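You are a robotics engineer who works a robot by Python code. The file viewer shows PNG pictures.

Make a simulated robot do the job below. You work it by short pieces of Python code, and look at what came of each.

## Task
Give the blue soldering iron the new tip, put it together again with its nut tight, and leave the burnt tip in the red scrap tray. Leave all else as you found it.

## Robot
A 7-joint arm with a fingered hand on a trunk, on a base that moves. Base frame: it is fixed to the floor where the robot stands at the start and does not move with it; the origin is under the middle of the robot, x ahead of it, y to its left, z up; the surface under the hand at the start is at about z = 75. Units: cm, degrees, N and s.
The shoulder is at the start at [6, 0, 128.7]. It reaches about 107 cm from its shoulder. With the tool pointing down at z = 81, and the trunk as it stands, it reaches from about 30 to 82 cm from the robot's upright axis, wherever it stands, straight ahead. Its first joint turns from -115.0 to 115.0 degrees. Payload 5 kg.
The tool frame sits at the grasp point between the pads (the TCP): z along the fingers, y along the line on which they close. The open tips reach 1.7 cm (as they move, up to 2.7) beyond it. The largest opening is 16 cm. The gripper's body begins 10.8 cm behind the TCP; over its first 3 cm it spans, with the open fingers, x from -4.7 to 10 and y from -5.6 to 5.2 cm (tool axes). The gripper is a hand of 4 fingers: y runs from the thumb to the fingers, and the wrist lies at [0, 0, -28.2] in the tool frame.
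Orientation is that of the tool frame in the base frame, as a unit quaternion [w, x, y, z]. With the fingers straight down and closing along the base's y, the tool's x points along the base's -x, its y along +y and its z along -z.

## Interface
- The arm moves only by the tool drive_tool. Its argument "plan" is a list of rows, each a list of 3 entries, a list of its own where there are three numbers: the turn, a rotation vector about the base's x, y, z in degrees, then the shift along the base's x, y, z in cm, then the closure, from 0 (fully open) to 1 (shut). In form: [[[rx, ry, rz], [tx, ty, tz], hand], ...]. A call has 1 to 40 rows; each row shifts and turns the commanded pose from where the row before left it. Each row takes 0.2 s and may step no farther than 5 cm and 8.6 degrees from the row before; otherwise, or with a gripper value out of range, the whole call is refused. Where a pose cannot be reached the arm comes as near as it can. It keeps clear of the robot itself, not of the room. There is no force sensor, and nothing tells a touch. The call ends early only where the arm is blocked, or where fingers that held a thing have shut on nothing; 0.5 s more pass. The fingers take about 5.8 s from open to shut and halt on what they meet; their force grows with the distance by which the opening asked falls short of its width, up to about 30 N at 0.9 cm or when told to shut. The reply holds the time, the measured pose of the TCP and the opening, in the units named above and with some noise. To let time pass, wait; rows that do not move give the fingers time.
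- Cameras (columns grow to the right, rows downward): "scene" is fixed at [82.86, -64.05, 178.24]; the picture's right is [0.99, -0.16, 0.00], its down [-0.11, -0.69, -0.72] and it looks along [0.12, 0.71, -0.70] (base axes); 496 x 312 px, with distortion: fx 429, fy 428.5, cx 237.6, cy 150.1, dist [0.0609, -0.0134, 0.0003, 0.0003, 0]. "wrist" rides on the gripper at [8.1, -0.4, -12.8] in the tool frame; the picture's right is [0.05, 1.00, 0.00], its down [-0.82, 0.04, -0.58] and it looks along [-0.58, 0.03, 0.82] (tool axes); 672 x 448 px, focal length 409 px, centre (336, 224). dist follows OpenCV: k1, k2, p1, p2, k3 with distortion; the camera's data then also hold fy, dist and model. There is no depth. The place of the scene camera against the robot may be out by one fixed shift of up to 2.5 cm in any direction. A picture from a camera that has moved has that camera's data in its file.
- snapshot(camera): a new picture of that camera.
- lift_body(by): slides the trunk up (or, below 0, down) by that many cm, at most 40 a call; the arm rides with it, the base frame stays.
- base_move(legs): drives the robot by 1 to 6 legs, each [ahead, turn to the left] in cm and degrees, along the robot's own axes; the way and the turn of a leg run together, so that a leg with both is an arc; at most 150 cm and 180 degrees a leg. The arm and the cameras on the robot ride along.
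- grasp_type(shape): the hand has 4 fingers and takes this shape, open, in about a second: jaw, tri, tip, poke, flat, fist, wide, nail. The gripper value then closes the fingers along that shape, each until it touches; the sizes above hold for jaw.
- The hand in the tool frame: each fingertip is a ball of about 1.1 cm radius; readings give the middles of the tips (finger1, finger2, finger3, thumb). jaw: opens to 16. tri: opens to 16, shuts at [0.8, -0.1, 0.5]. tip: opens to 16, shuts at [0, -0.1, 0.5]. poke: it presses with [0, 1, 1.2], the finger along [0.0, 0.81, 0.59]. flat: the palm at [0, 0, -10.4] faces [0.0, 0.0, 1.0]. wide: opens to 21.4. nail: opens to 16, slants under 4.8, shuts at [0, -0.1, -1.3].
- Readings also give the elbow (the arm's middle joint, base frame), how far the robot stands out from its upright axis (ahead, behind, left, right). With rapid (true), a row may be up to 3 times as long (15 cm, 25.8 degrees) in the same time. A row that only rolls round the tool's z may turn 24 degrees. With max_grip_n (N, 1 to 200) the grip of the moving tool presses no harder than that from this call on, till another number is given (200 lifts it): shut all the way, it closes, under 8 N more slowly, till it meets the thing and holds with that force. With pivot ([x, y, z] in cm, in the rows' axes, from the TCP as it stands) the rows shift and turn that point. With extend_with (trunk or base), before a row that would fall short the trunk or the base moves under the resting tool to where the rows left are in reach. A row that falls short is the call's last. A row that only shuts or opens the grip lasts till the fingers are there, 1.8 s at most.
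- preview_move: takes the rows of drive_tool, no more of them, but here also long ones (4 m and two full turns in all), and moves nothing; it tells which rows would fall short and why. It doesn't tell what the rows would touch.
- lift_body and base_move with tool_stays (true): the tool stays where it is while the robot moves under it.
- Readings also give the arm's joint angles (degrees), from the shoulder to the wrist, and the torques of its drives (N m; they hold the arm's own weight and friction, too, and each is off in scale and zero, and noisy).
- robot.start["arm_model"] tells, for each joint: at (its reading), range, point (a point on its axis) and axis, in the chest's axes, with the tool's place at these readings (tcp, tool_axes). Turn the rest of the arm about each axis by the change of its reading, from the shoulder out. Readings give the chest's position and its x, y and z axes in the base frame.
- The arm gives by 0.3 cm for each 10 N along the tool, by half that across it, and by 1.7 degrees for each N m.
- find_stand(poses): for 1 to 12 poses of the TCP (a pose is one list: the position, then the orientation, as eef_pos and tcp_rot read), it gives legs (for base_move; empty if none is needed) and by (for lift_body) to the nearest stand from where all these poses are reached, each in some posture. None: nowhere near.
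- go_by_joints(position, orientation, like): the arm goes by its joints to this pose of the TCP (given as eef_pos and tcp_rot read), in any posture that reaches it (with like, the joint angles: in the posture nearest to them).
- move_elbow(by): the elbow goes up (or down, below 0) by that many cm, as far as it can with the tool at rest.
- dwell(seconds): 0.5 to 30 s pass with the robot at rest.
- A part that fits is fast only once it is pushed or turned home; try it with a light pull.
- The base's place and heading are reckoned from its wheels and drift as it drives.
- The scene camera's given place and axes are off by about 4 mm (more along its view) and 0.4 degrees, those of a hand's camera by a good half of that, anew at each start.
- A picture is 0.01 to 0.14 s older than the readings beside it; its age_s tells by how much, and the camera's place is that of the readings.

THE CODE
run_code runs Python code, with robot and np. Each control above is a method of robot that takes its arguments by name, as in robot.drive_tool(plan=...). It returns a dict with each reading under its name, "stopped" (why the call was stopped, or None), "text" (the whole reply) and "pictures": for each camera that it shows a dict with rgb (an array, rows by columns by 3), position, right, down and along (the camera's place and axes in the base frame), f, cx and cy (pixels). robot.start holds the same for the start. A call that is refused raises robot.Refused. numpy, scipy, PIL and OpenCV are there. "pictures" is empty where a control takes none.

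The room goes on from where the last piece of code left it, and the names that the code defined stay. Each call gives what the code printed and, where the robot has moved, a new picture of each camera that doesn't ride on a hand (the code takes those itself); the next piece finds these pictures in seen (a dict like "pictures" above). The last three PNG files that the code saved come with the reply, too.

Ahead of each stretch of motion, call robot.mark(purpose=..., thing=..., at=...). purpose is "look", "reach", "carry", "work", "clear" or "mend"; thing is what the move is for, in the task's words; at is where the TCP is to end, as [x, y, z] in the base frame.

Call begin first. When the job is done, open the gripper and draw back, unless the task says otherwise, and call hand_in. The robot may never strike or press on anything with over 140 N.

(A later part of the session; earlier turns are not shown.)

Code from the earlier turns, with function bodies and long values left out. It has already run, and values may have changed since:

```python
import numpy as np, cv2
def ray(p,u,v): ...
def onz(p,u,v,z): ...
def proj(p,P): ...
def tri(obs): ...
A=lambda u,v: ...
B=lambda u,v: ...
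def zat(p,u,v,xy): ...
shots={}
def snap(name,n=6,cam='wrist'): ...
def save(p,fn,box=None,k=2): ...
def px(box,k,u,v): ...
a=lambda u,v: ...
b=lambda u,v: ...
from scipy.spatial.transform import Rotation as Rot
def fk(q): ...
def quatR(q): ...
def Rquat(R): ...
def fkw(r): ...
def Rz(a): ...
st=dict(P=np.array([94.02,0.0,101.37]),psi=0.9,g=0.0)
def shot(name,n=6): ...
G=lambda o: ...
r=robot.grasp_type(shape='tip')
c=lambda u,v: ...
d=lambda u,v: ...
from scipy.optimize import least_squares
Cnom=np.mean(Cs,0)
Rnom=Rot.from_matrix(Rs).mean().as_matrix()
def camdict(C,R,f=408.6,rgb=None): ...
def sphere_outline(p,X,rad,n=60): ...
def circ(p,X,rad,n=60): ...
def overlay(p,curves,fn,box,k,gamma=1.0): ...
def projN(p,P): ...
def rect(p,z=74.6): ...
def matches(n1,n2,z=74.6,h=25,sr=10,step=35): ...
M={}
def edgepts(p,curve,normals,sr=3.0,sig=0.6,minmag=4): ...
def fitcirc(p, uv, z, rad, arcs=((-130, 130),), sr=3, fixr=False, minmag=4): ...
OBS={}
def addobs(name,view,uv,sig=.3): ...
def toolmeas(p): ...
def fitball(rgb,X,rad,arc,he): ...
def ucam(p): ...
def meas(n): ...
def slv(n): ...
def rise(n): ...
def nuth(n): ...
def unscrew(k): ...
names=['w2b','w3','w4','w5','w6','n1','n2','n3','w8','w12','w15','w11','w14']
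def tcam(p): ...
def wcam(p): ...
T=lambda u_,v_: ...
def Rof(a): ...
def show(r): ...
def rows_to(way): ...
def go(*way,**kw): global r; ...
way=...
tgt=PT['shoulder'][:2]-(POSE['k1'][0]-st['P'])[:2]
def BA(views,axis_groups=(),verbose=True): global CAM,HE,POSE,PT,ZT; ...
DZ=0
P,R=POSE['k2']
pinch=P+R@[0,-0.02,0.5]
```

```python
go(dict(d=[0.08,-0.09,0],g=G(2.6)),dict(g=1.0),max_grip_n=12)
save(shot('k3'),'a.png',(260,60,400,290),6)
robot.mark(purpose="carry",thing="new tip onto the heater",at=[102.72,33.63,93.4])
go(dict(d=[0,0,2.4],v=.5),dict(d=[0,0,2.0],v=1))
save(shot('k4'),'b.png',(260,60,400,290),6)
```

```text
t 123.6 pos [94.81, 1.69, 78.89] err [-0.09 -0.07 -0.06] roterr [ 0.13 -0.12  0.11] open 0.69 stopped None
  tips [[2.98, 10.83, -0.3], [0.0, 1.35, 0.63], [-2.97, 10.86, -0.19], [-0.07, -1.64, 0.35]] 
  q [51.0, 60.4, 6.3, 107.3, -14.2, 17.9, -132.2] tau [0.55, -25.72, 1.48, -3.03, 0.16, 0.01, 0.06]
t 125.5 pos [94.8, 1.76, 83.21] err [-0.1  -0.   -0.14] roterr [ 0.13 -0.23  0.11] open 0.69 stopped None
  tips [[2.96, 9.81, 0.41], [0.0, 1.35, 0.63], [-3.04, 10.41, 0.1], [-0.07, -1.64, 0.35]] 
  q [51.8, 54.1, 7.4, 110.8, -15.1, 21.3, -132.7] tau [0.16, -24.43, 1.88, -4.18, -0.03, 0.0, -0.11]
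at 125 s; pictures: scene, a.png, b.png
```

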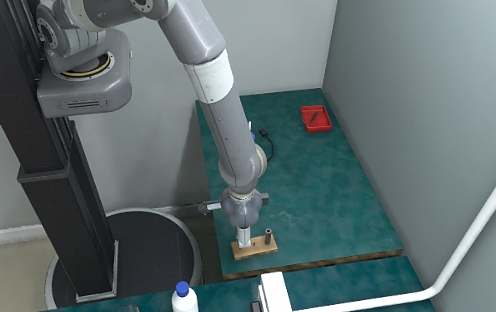

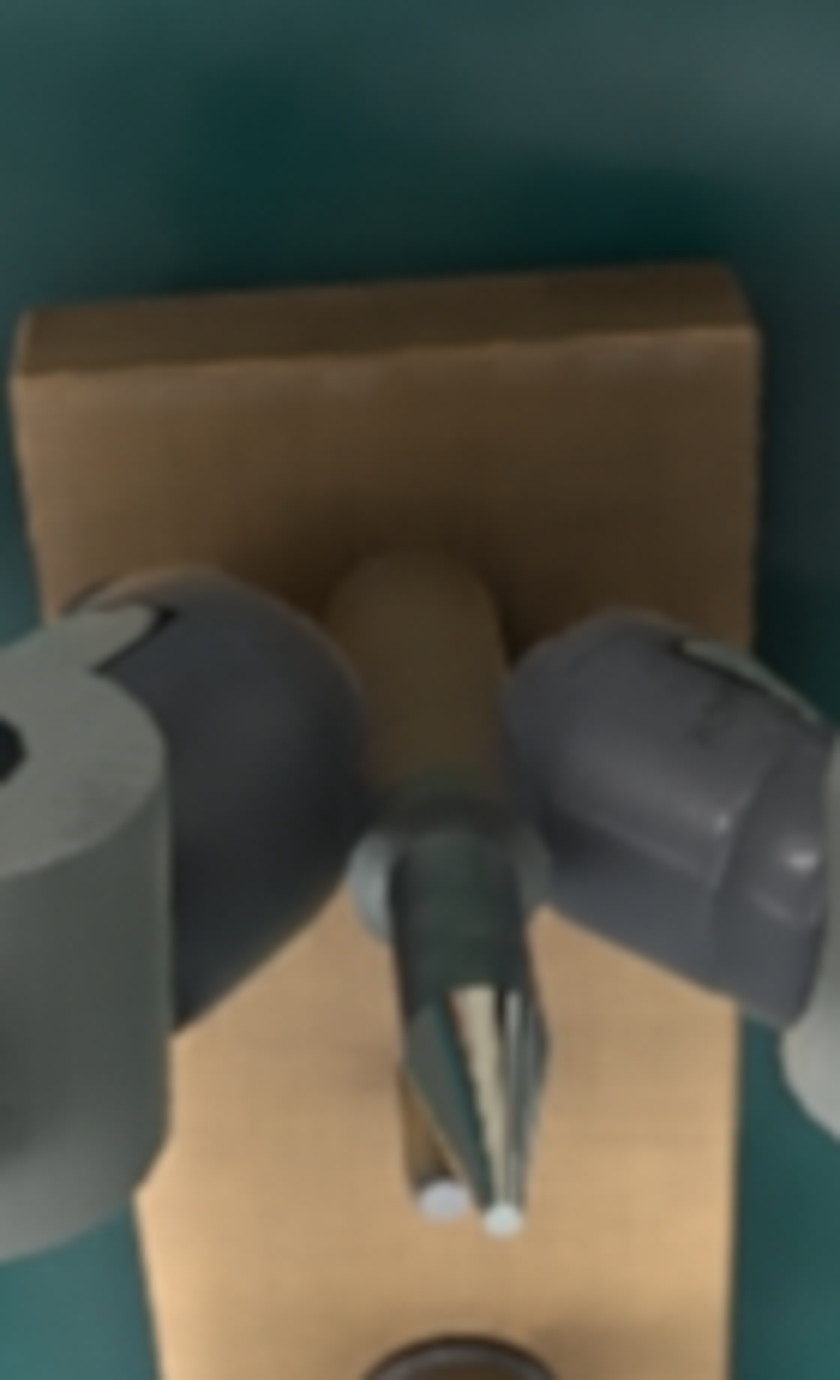

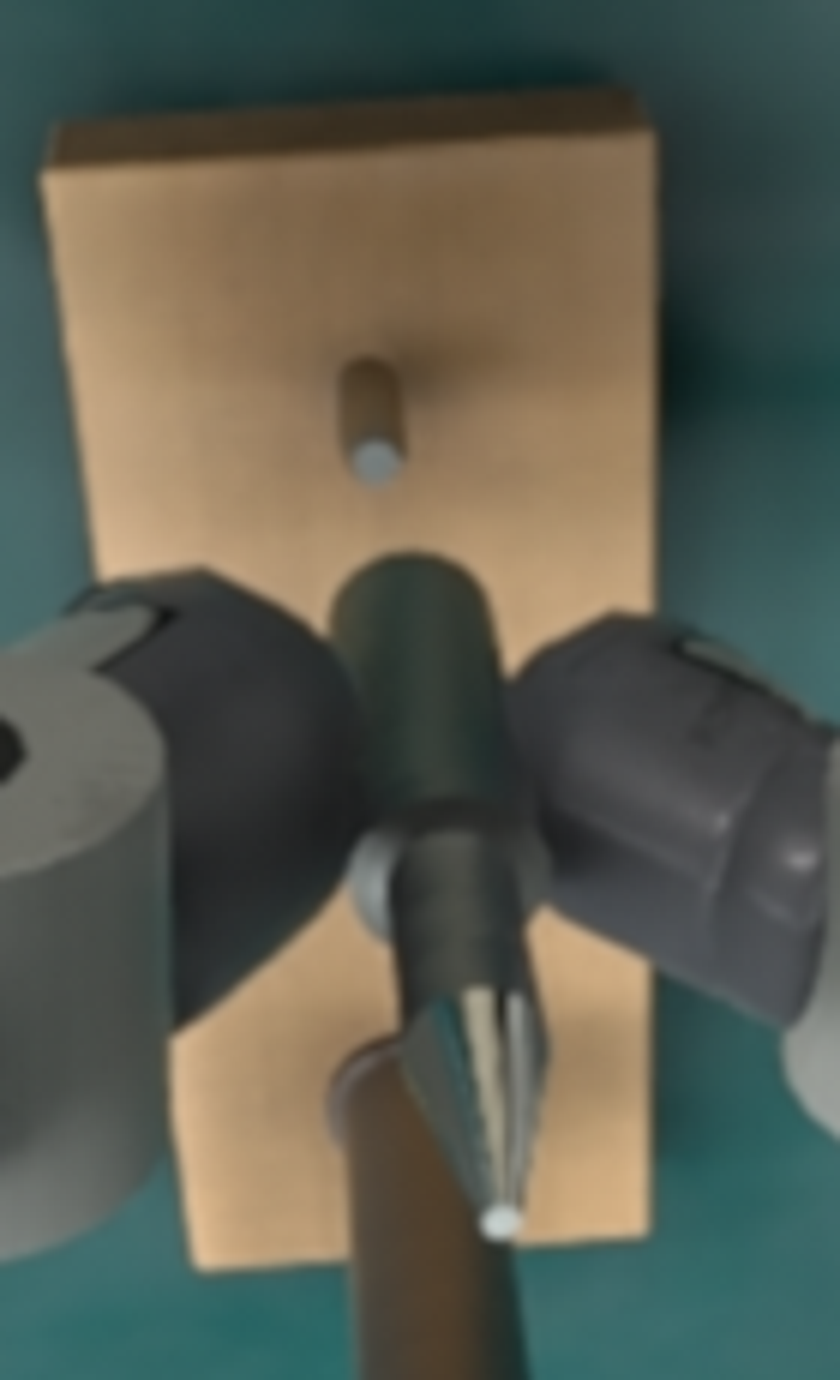

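```python
go(dict(P=[96,6,92],v=3.3),dict(P=[99,17,99],v=3.5),dict(P=[102.3,31,100],v=3.6),dict(P=[102.84,33.66,99.6],v=1.5),dict(P=[102.84,33.66,98.4],v=.6))
save(shot('k5'),'a.png',(260,60,400,290),6)
print(toolmeas(shots['k5'])[0])
def rcam(p,roll):
    # camera in a level frame at the TCP, hand rolled by roll
    t=tcam(p);Rr=Rof([0,0,roll]);return camdict(Rr@t['position'],Rr@HE[1],HE[2],p['rgb'])
for n in ('k4','k5'):
    u=rcam(shots[n],4.1)
    print(n,'bottom',fitcirc(u,px((260,60),6,413,630),-2.5,.58,((-80,80),),sr=3)[1::2],'top',onz(u,*px((260,60),6,501,1223),3.96))
```

```text
t 129.0 pos [102.6, 33.53, 98.34] err [-0.24 -0.13 -0.06] roterr [ 0.13 -0.12  0.11] open 0.64 stopped None
  tips [[2.96, 9.81, 0.41], [0.0, 1.35, 0.63], [-3.04, 10.41, 0.1], [-0.07, -1.64, 0.35]] 
  q [13.7, 29.6, 11.7, 126.5, -11.2, 28.4, -96.4] tau [0.6, -19.11, 1.33, -5.55, 0.28, -0.19, 0.02]
[102.6   33.52  98.33]
k4 bottom (array([-0.01,  0.02,  0.59]), np.float64(0.0021795114002548396)) top [-0.01  0.1   3.96]
k5 bottom (array([-0.02,  0.02,  0.59]), np.float64(0.004320643382334626)) top [-0.01  0.1   3.96]
at 129 s; pictures: scene, a.png
```

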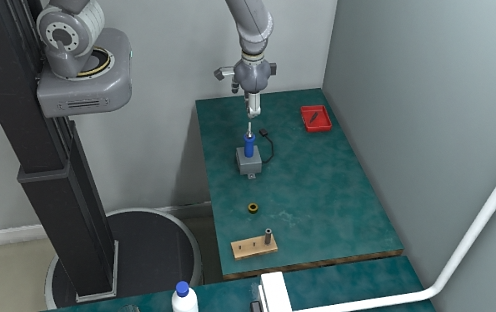

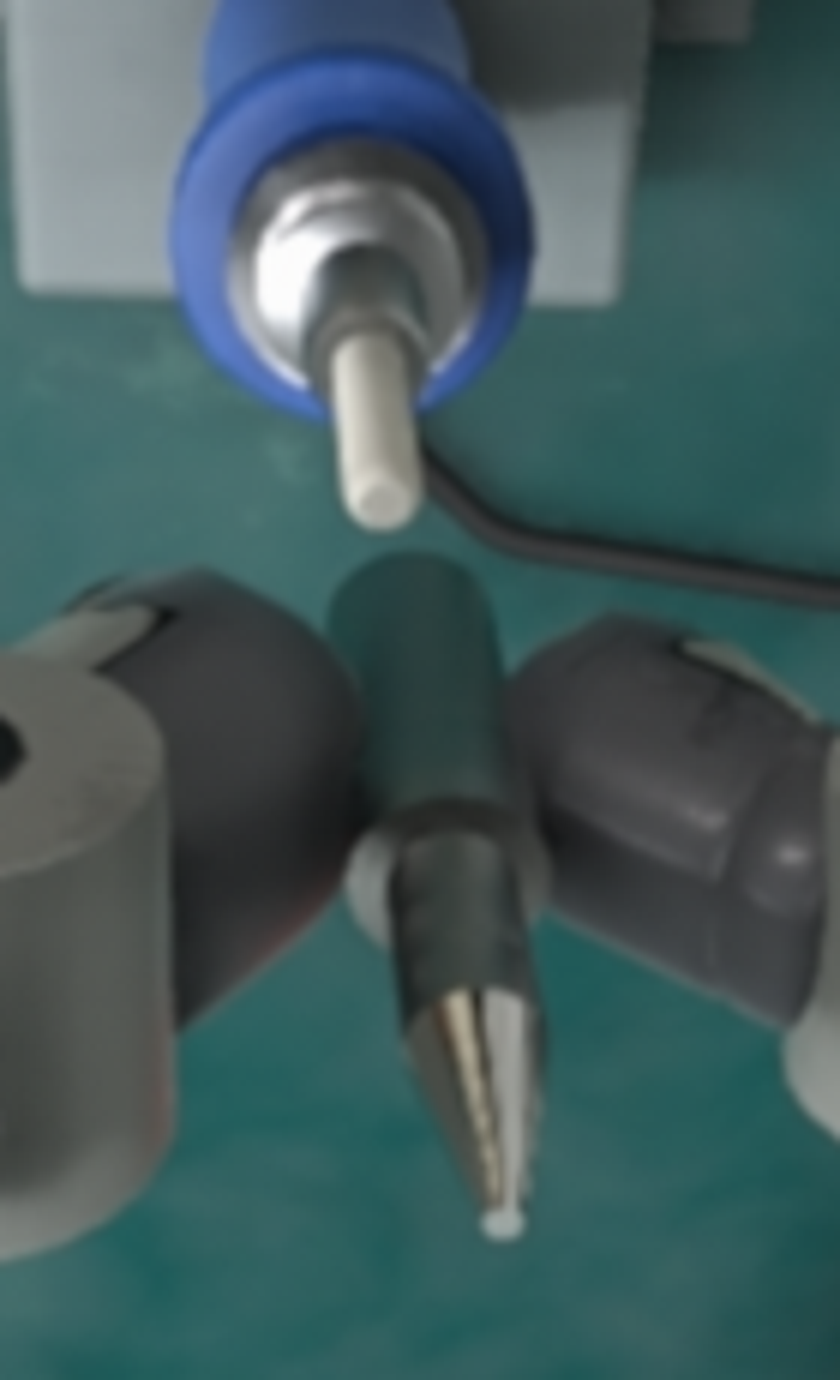

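```python
def flange(n,roll=0,guess=(0,0)):
    p=shots[n];u=rcam(p,roll);z=87.77-toolmeas(p)[0][2]
    o=fitcirc(u,proj(u,[guess[0],guess[1],z]),z,1.81,((-130,-55),(55,125)),sr=5);return o[1],round(o[3],3)
u=rcam(shots['k5'],4.1);h=onz(u,*px((260,60),6,381,500),93.72-98.33);fl=flange('k5',4.1)
print('heater',h,'flange',fl)
dxy=.5*(h[:2]+fl[0][:2])-[-0.01,0.02];print(dxy)
go(dict(d=[dxy[0],dxy[1],-0.8],n=2),dict(d=[0,0,-0.9],n=2))
save(shot('k6'),'a.png',(260,60,400,290),6)
print(toolmeas(shots['k6'])[0],flange('k6',4.1))
```

```text
heater [-0.03 -0.08 -4.61] flange (array([-0.05, -0.07,  1.8 ]), np.float64(0.017))
[-0.03 -0.1 ]
t 130.1 pos [102.65, 33.38, 96.58] err [-0.16 -0.18 -0.12] roterr [ 0.13 -0.12  0.11] open 0.64 stopped None
  tips [[2.96, 9.81, 0.41], [0.0, 1.35, 0.63], [-3.04, 10.41, 0.1], [-0.07, -1.64, 0.35]] 
  q [13.4, 31.9, 11.2, 126.4, -11.2, 25.9, -95.5] tau [0.96, -20.74, 1.21, -5.45, 0.27, -0.15, 0.05]
[102.58  33.41  96.61] (array([0.1 , 0.05, 1.8 ]), np.float64(0.017))
at 130 s; pictures: scene, a.png
```

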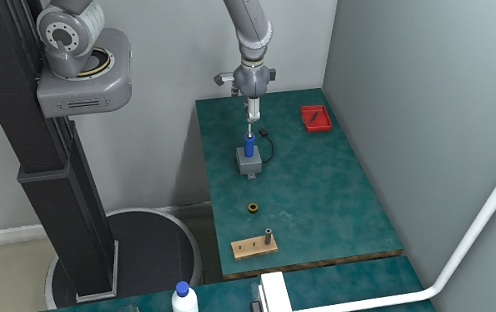

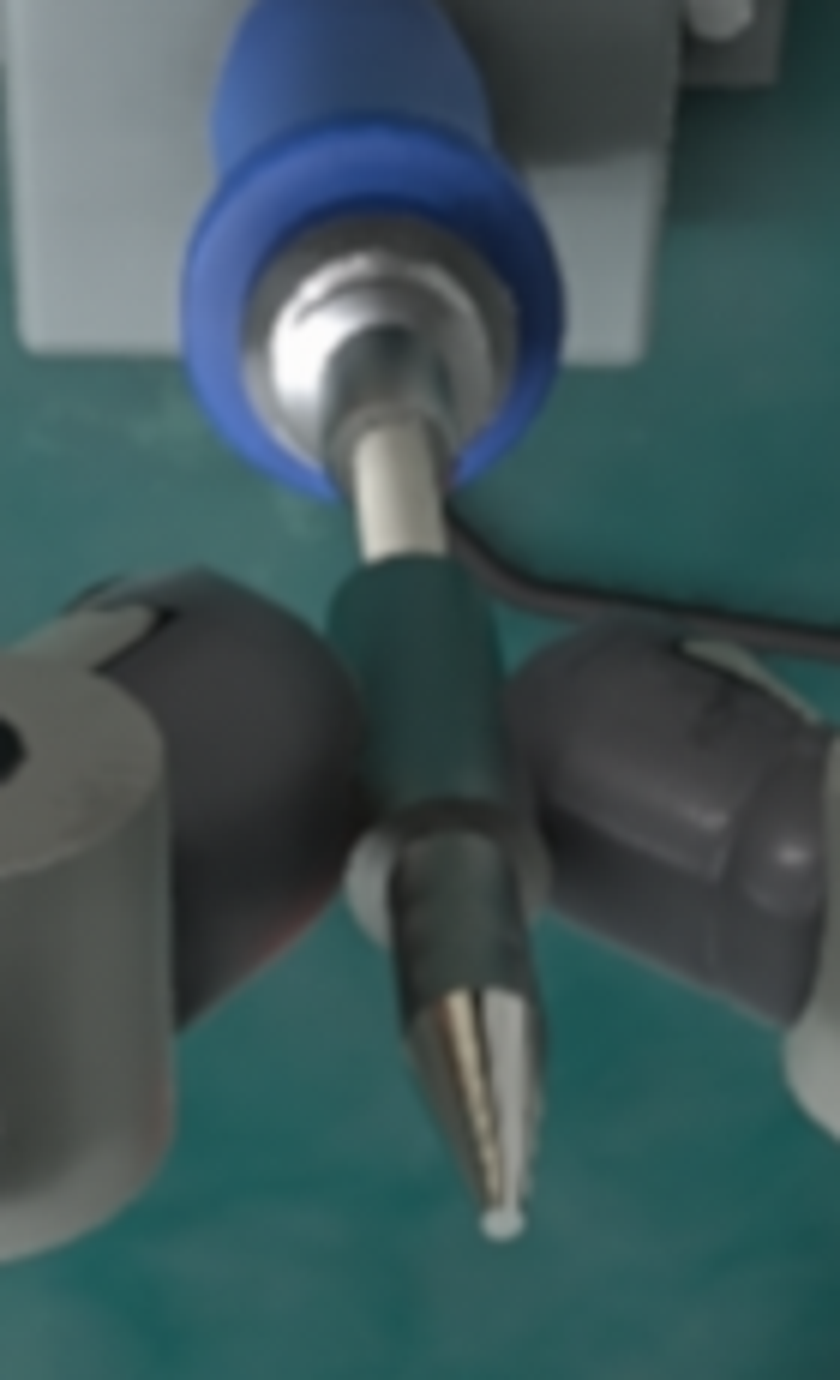

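```python
go(dict(d=[0.1,0.03,-0.1]),dict(d=[0,0,-0.9],v=.2))
save(shot('k7'),'a.png',(260,60,400,290),6)
print(toolmeas(shots['k7'])[0],flange('k7',4.1))
```

```text
t 131.7 pos [102.78, 33.56, 95.45] err [-0.13 -0.03 -0.25] roterr [ 0.13 -0.12  0.11] open 0.64 stopped None
  tips [[2.96, 9.81, 0.41], [0.0, 1.35, 0.63], [-3.04, 10.41, 0.1], [-0.07, -1.64, 0.35]] 
  q [13.0, 33.5, 10.8, 125.9, -11.2, 24.5, -94.9] tau [0.8, -19.42, 1.22, -5.86, 0.2, -0.19, 0.09]
[102.76  33.56  95.54] (array([-0.09,  0.03,  1.79]), np.float64(0.017))
at 132 s; pictures: scene, a.png
```

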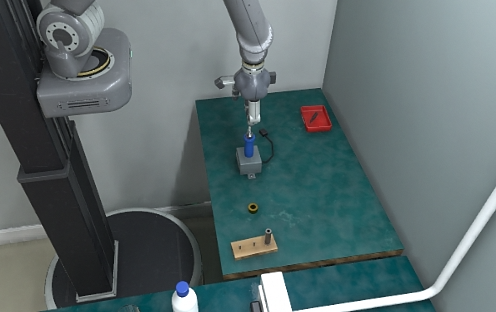

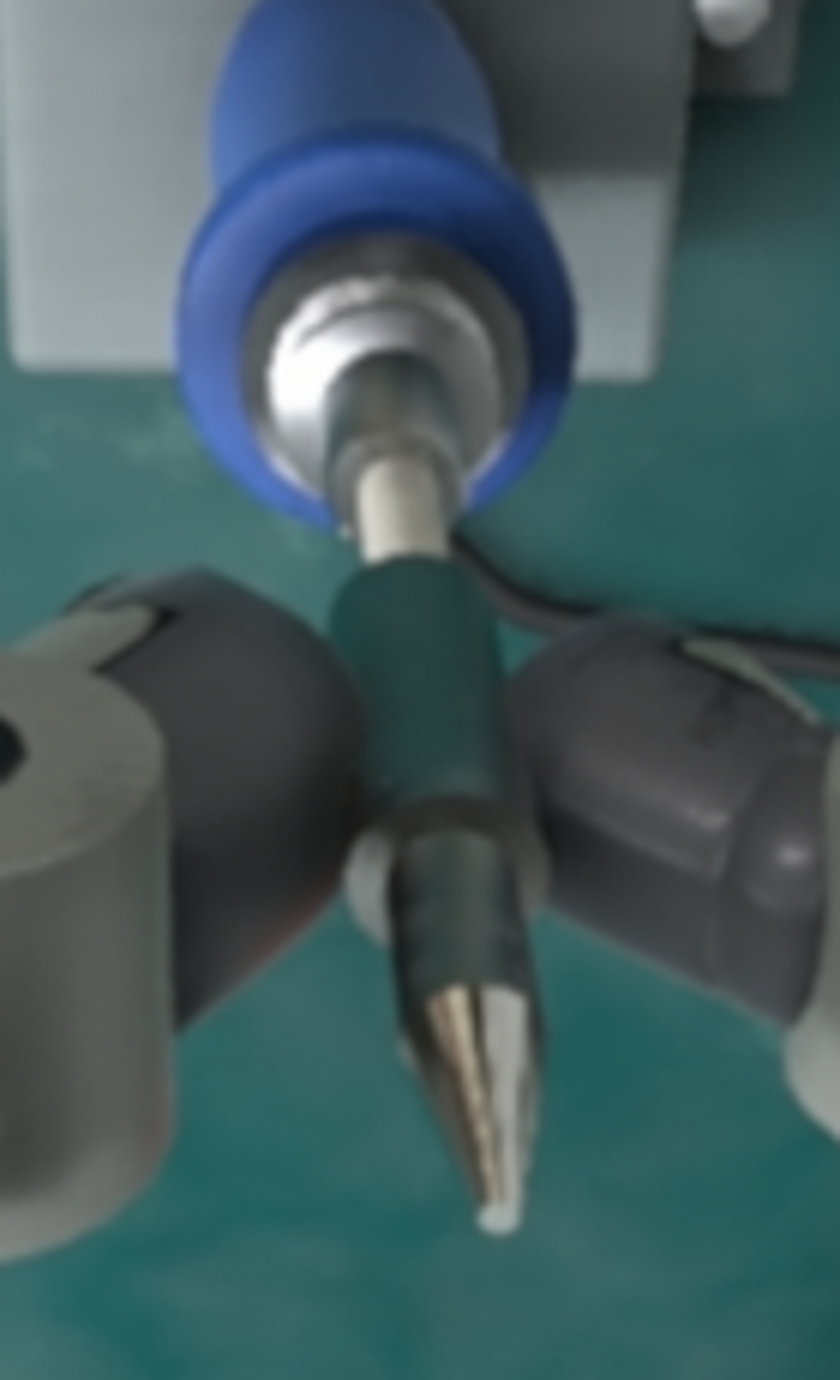

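```python
go(dict(P=[st['P'][0]-.04,st['P'][1],93.3],v=.35))
save(shot('k8'),'a.png',(260,60,400,290),6)
print(toolmeas(shots['k8'])[0])
```

```text
t 133.3 pos [102.78, 33.56, 93.31] err [-0.09 -0.03  0.01] roterr [ 0.13 -0.23  0.11] open 0.64 stopped None
  tips [[2.96, 9.81, 0.41], [0.0, 1.35, 0.63], [-3.04, 10.41, 0.1], [-0.07, -1.64, 0.35]] 
  q [12.2, 36.8, 9.9, 125.5, -11.2, 21.1, -93.4] tau [0.48, -20.62, 0.8, -3.14, 0.27, 0.17, 0.0]
[102.67  33.56  93.28]
at 133 s; pictures: scene, a.png
```

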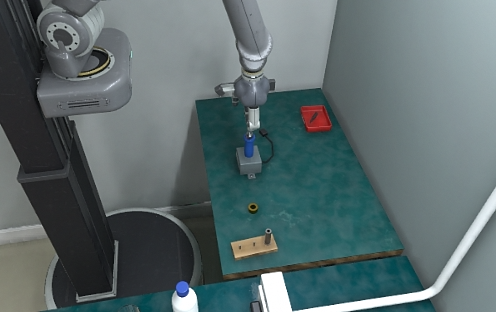

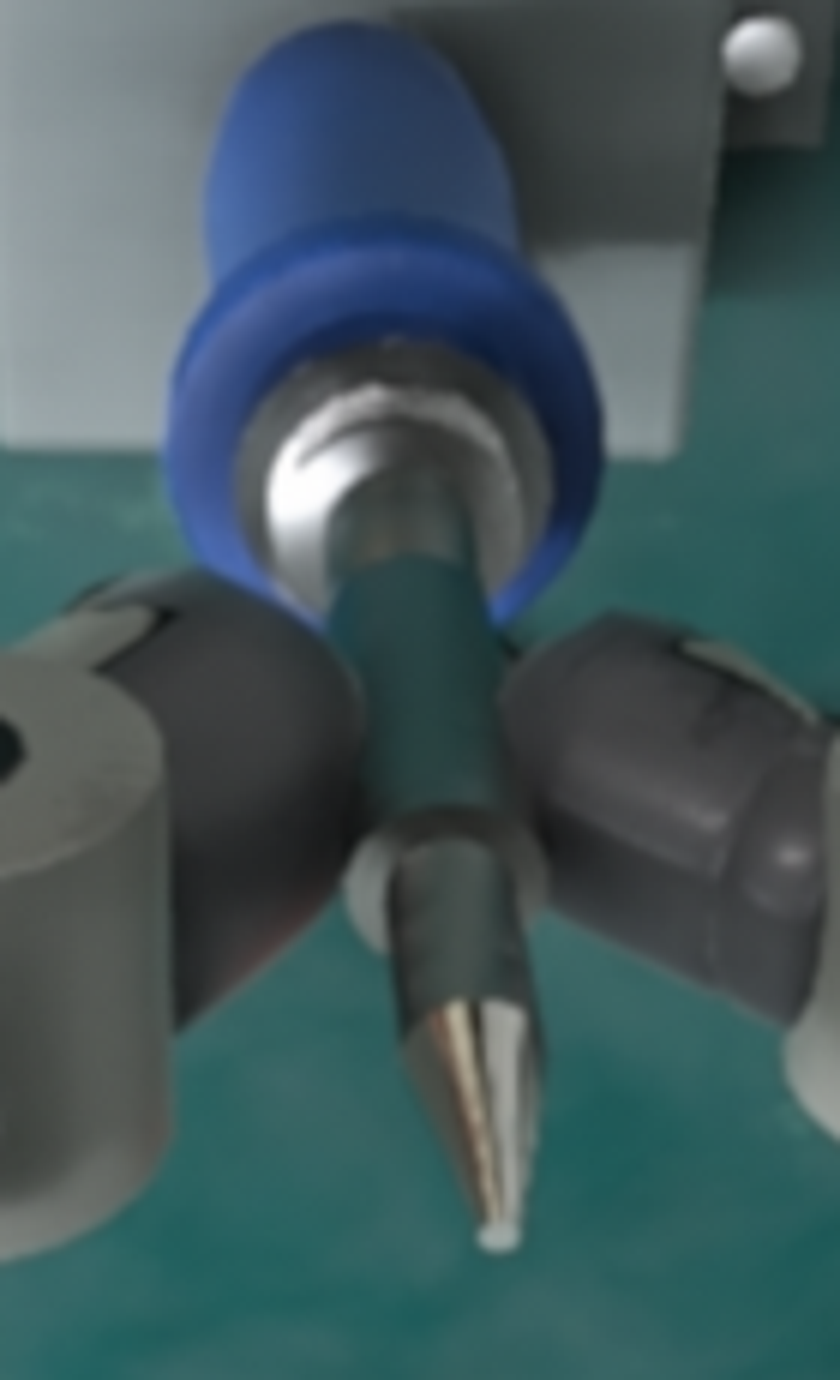

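```python
robot.mark(purpose="clear",thing="new tip",at=[102.8,33.6,100])
go(dict(g=G(3.6)))
p=shot('k9');save(p,'a.png',(260,60,400,290),6)
print('sleeve',fitcirc(CAM['k1'],px((260,60),6,468,1298),81.7,.8,((-180,180),),sr=4)[1::2])
robot.mark(purpose="reach",thing="sleeve",at=[102.6,2.55,80.15])
go(dict(d=[0,0,7],v=1.8),dict(P=[102.8,29,101.5],v=2.5),dict(P=[102.8,18,100.5],v=3.7),dict(P=[102.75,7,93],v=3.4,roll=3),dict(P=[102.72,2.6,85.5],v=2.9),dict(P=[102.72,2.58,80.2],v=1.4))
save(shot('m1'),'b.png',(260,60,400,290),6)
Pm=toolmeas(shots['m1'])[0];print(Pm,fitcirc(rcam(shots['m1'],3.1),(335,219),81.7-Pm[2],.8,((-180,180),),sr=6)[1::2])
```

```text
t 135.0 pos [102.77, 33.57, 93.3] err [-0.1  -0.02  0.  ] roterr [ 0.13 -0.12  0.11] open 3.51 stopped None
  tips [[3.05, 12.43, -1.39], [0.03, 2.79, 0.53], [-3.03, 12.37, -1.45], [-0.03, -3.03, 0.38]] 
  q [12.3, 36.9, 10.0, 125.4, -11.2, 21.2, -93.4] tau [0.26, -20.15, 0.84, -4.64, 0.09, -0.06, 0.0]
sleeve (array([102.49,   2.52,   0.82]), np.float64(0.006464778691632787))
t 139.5 pos [102.69, 2.42, 80.24] err [-0.03 -0.16  0.04] roterr [0.09 0.11 0.23] open 3.52 stopped None
  tips [[2.94, 12.52, -1.51], [0.03, 2.79, 0.53], [-2.96, 12.53, -1.52], [-0.03, -3.03, 0.38]] 
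  q [43.6, 61.3, 6.2, 98.9, -14.6, 25.6, -128.8] tau [1.09, -26.08, 1.27, -4.5, 0.19, -0.08, 0.02]
[102.61   2.46  80.23] (array([-0.01,  0.04,  0.8 ]), np.float64(0.011742473689602066))
at 140 s; pictures: scene, a.png, b.png
```

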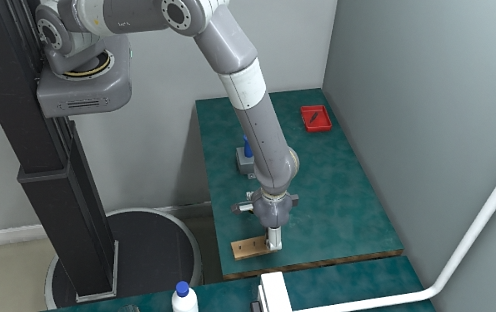

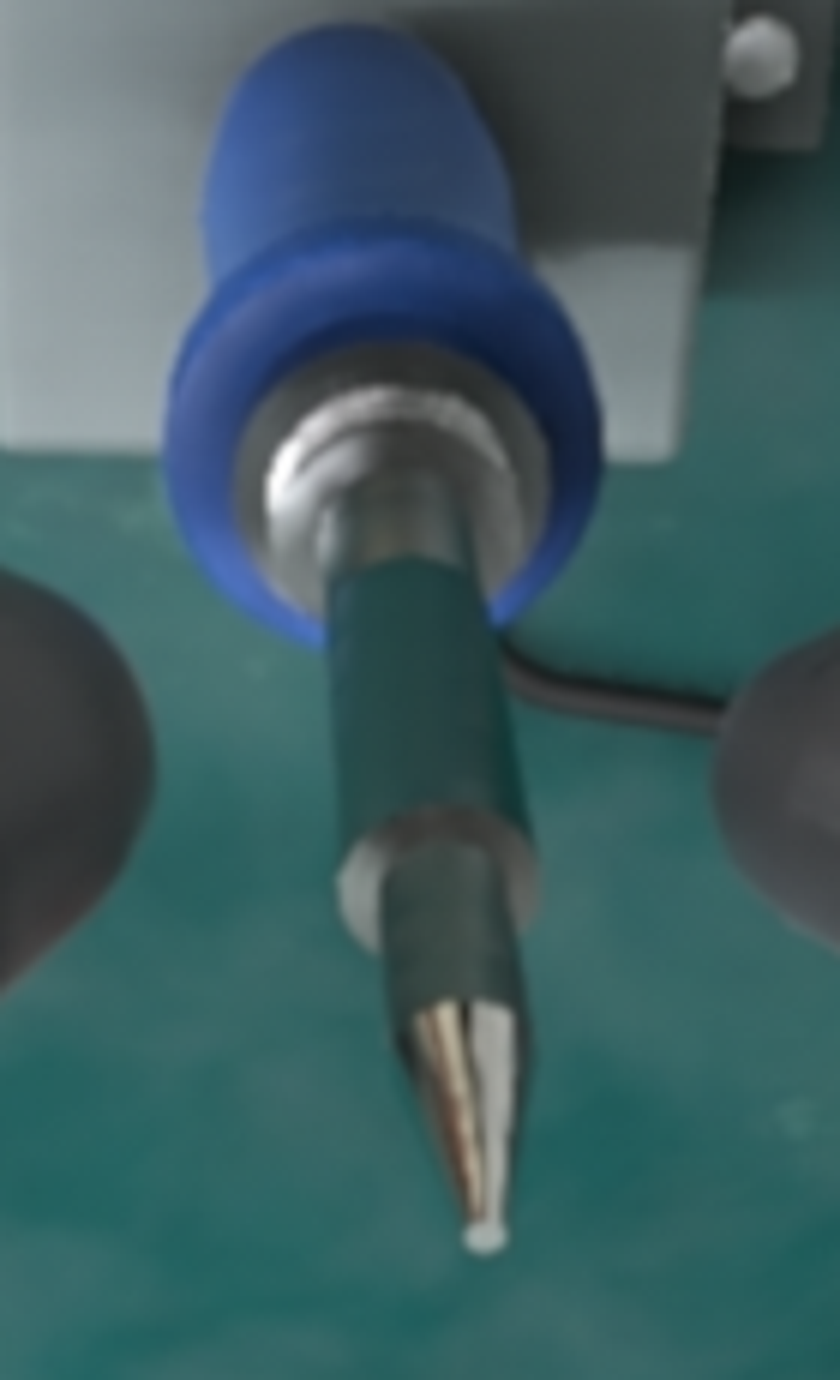

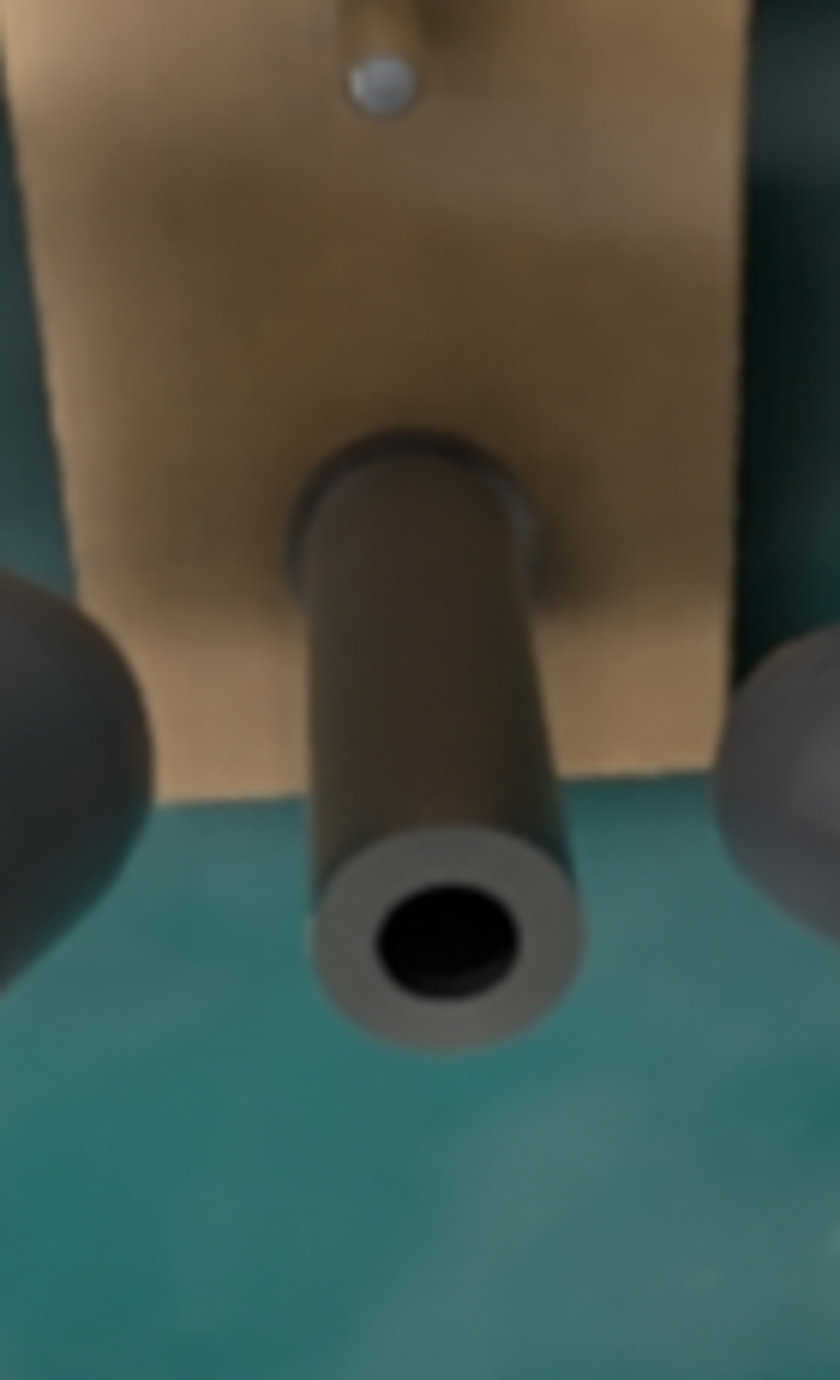

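```python
def sleeve(n,roll=3.1):
    u=rcam(shots[n],roll)
    a_=fitcirc(u,(334.3,216),1.47,.8,((-180,180),),sr=5);b_=fitcirc(u,(329,151.5),-3.85,.95,((-90,90),),sr=4)
    print(n,'top',a_[1],round(a_[3],3),'bottom',b_[1],round(b_[3],3));return a_[1],b_[1]
sleeve('m1')
go(dict(g=1.0),max_grip_n=12);shot('m2');sleeve('m2')
robot.mark(purpose="carry",thing="sleeve over the new tip",at=[102.72,33.63,93.2])
go(dict(d=[0,0,2.2],v=.6),dict(d=[0,0,2.5],v=1.3));shot('m3');sleeve('m3')
assert 0.9<r['opening']<1.5
go(dict(P=[102.75,7,94],v=3.4),dict(P=[102.8,18,102],v=3.5),dict(P=[102.8,30.5,104.2],v=3.3),dict(P=[102.8,33.56,104],v=1.6),dict(P=[102.8,33.56,103.3],v=.7))
save(shot('m4'),'b.png',(260,20,400,250),6);sleeve('m4');print(toolmeas(shots['m4'])[0],flange('m4',3.1))
```

```text
m1 top [-0.01  0.04  0.8 ] 0.012 bottom [-0.01  0.04  0.95] 0.01
t 141.4 pos [102.68, 2.41, 80.24] err [-0.04 -0.17  0.04] roterr [ 0.09 -0.01  0.23] open 1.29 stopped None
  tips [[2.92, 10.95, -0.33], [-0.05, 1.54, 0.59], [-3.0, 10.91, -0.24], [-0.04, -1.73, 0.39]] 
  q [43.6, 61.3, 6.2, 98.9, -14.6, 25.5, -128.8] tau [0.82, -27.18, 0.92, -5.16, 0.12, -0.1, -0.06]
m2 top [0.07 0.03 0.81] 0.01 bottom [0.09 0.06 0.97] 0.015
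t 143.1 pos [102.53, 2.53, 84.84] err [-0.19 -0.05 -0.06] roterr [ 0.09 -0.01  0.23] open 1.29 stopped None
  tips [[3.0, 9.88, 0.27], [-0.05, 1.54, 0.59], [-2.99, 9.89, 0.3], [-0.04, -1.73, 0.39]] 
  q [44.3, 55.3, 7.1, 102.3, -15.4, 28.6, -129.4] tau [1.07, -26.32, 1.78, -4.5, 0.02, 0.0, -0.05]
m3 top [0.07 0.03 0.81] 0.009 bottom [0.07 0.04 0.94] 0.011
t 146.3 pos [102.74, 33.41, 103.29] err [-0.06 -0.15 -0.01] roterr [-0.02  0.11  0.35] open 1.29 stopped None
  tips [[3.0, 9.88, 0.27], [-0.05, 1.54, 0.59], [-2.99, 9.89, 0.3], [-0.04, -1.73, 0.39]] 
  q [14.3, 22.8, 12.9, 126.4, -13.0, 36.4, -98.0] tau [1.33, -19.11, 1.81, -6.24, 0.3, -0.12, -0.07]
m4 top [0.07 0.03 0.81] 0.01 bottom [0.05 0.03 0.93] 0.015
[102.7   33.39 103.24] (array([-0.05,  0.16,  1.8 ]), np.float64(0.019))
at 146 s; pictures: scene, b.png
```

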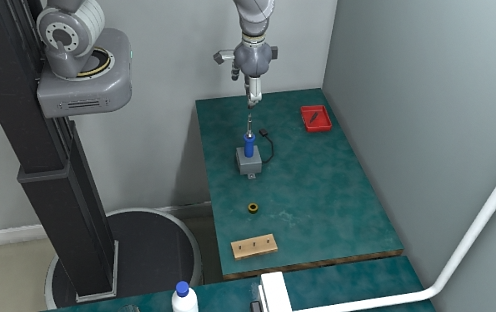

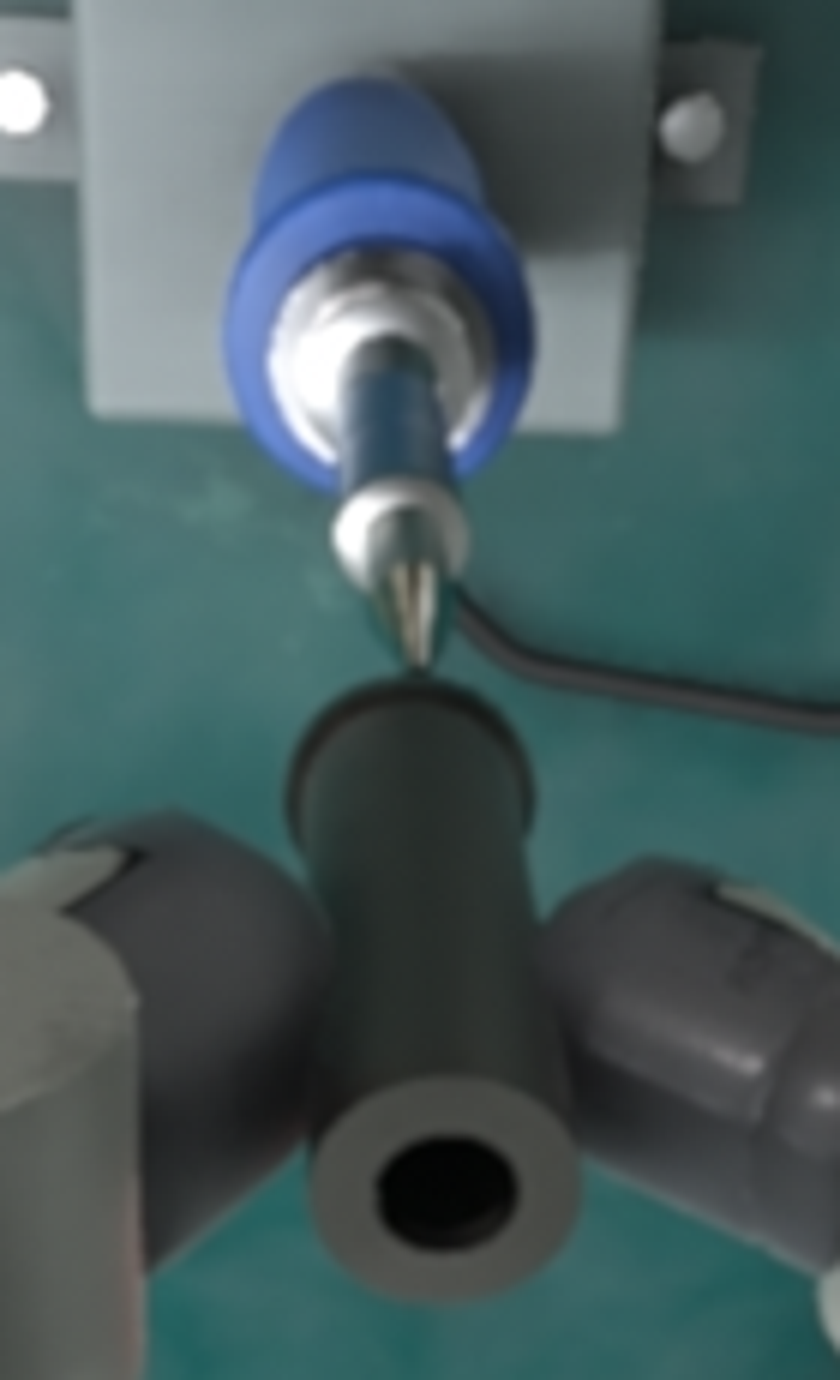

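```python
u=rcam(shots['m4'],3.05);sh=fitcirc(u,px((260,20),6,401,538),94.2-103.24,.59,((-130,130),),sr=3);print('shoulder',sh[1::2])
dxy=.5*(sh[1][:2]+flange('m4',3.05)[0][:2])-[0.06,0.03];print(dxy)
go(dict(d=[dxy[0]+.03,dxy[1],-1.6],n=2),dict(d=[0,0,-3.1],v=.6))
save(shot('m5'),'b.png',(260,20,400,250),6);sleeve('m5');print(toolmeas(shots['m5'])[0],flange('m5',3.1))
```

```text
shoulder (array([-0.02,  0.18,  0.61]), np.float64(0.021239484550636782))
[-0.09  0.13]
t 148.3 pos [102.7, 33.56, 98.48] err [-0.04 -0.13 -0.12] roterr [ 0.21 -0.12  0.23] open 1.29 stopped None
  tips [[3.0, 9.88, 0.27], [-0.05, 1.54, 0.59], [-2.99, 9.89, 0.3], [-0.04, -1.73, 0.39]] 
  q [12.9, 29.1, 11.4, 126.7, -13.1, 28.7, -94.3] tau [0.66, -18.62, 0.9, -5.53, 0.2, -0.18, 0.07]
m5 top [0.07 0.03 0.81] 0.009 bottom [0.08 0.03 0.95] 0.018
[102.59  33.51  98.5 ] (array([0.11, 0.05, 1.8 ]), np.float64(0.015))
at 148 s; pictures: scene, b.png
```

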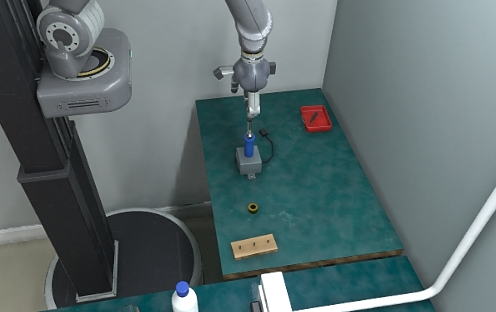

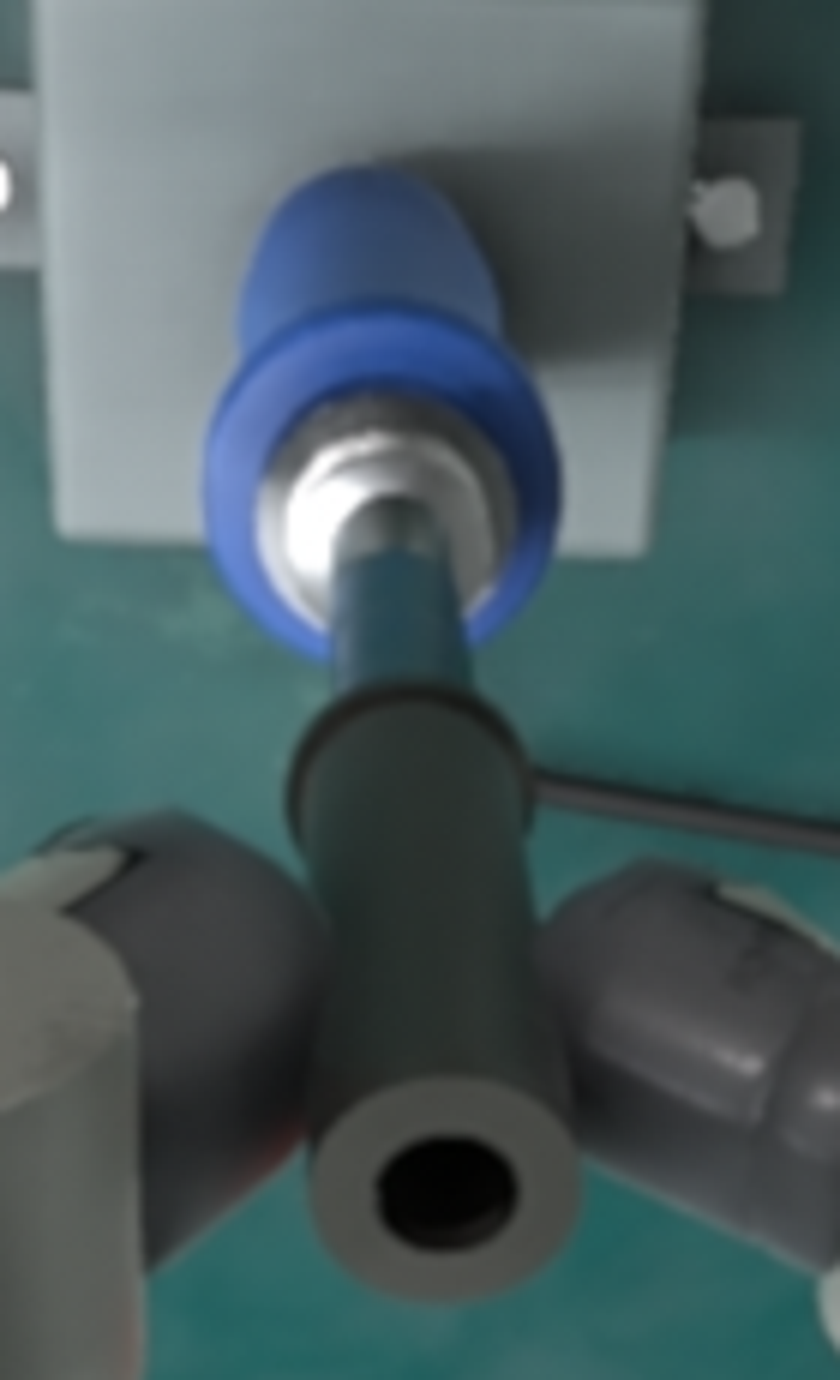

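```python
go(dict(d=[0.02,0.01,-1.0],v=.2))
save(shot('m6'),'b.png',(260,20,400,250),6);sleeve('m6');print(toolmeas(shots['m6'])[0],flange('m6',3.1))
```

```text
t 149.9 pos [102.57, 33.57, 97.4] err [-0.19 -0.13 -0.2 ] roterr [ 0.21 -0.12  0.23] open 1.3 stopped None
  tips [[3.0, 9.88, 0.27], [-0.05, 1.54, 0.59], [-2.99, 9.89, 0.3], [-0.04, -1.73, 0.39]] 
  q [12.5, 30.5, 11.1, 126.6, -13.2, 27.2, -93.5] tau [1.1, -19.16, 0.45, -4.7, 0.06, -0.04, -0.05]
m6 top [0.02 0.04 0.82] 0.01 bottom [0.15 0.03 0.95] 0.015
[102.62  33.62  97.51] (array([ 0.12, -0.02,  1.8 ]), np.float64(0.017))
at 150 s; pictures: scene, b.png
```

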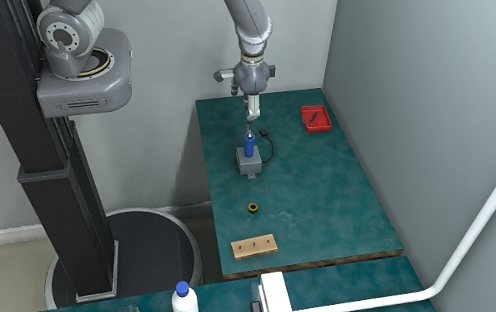

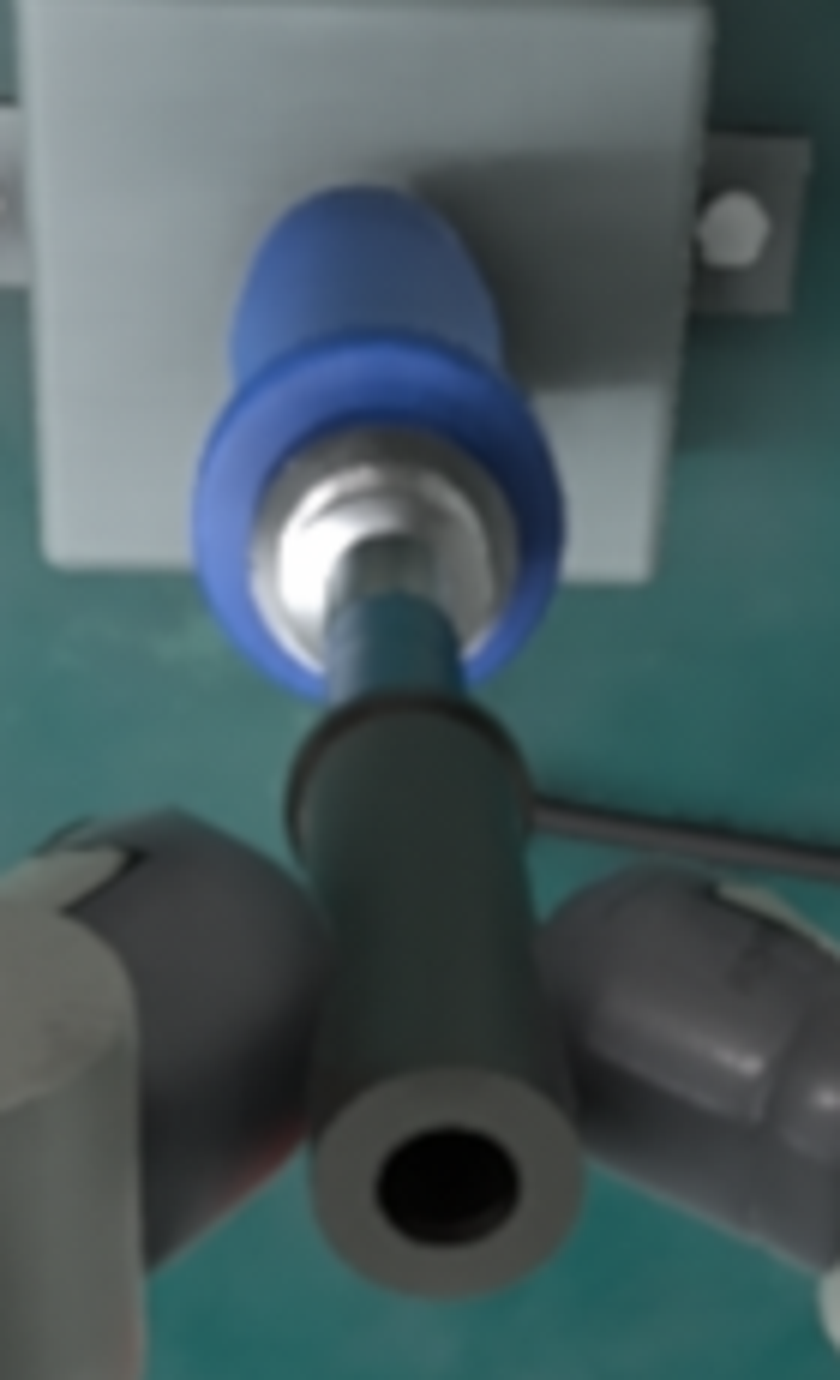

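```python
go(dict(d=[0.05,-0.03,-0.4]),dict(d=[0,0,-2.0],v=.35))
shot('m7');print(toolmeas(shots['m7'])[0])
if r['joint torques'][1]<-17.5:
    go(dict(P=[st['P'][0],st['P'][1],93.15],v=.3))
    save(shot('m8'),'b.png',(260,60,400,290),6);print(toolmeas(shots['m8'])[0])
save(shots['m7'],'a.png',(260,60,400,290),6)
```

```text
t 151.6 pos [102.66, 33.58, 95.24] err [-0.15 -0.09  0.04] roterr [ 0.21 -0.12  0.23] open 1.31 stopped None
  tips [[3.0, 9.88, 0.27], [-0.05, 1.54, 0.59], [-2.99, 9.89, 0.3], [-0.06, -1.68, 0.29]] 
  q [11.8, 33.8, 10.1, 126.2, -13.3, 23.9, -92.0] tau [0.68, -20.23, 0.83, -4.62, 0.08, -0.03, -0.1]
[102.64  33.53  95.19]
t 153.3 pos [102.77, 33.59, 93.09] err [-0.04 -0.08 -0.06] roterr [ 0.21 -0.12  0.23] open 1.31 stopped None
  tips [[3.0, 9.88, 0.27], [-0.05, 1.54, 0.59], [-2.99, 9.89, 0.3], [-0.06, -1.68, 0.29]] 
  q [11.1, 36.9, 9.3, 125.5, -13.3, 21.1, -90.8] tau [0.8, -21.32, 0.94, -5.2, 0.09, -0.19, 0.14]
[102.68  33.55  93.12]
at 153 s; pictures: scene, b.png, a.png
```

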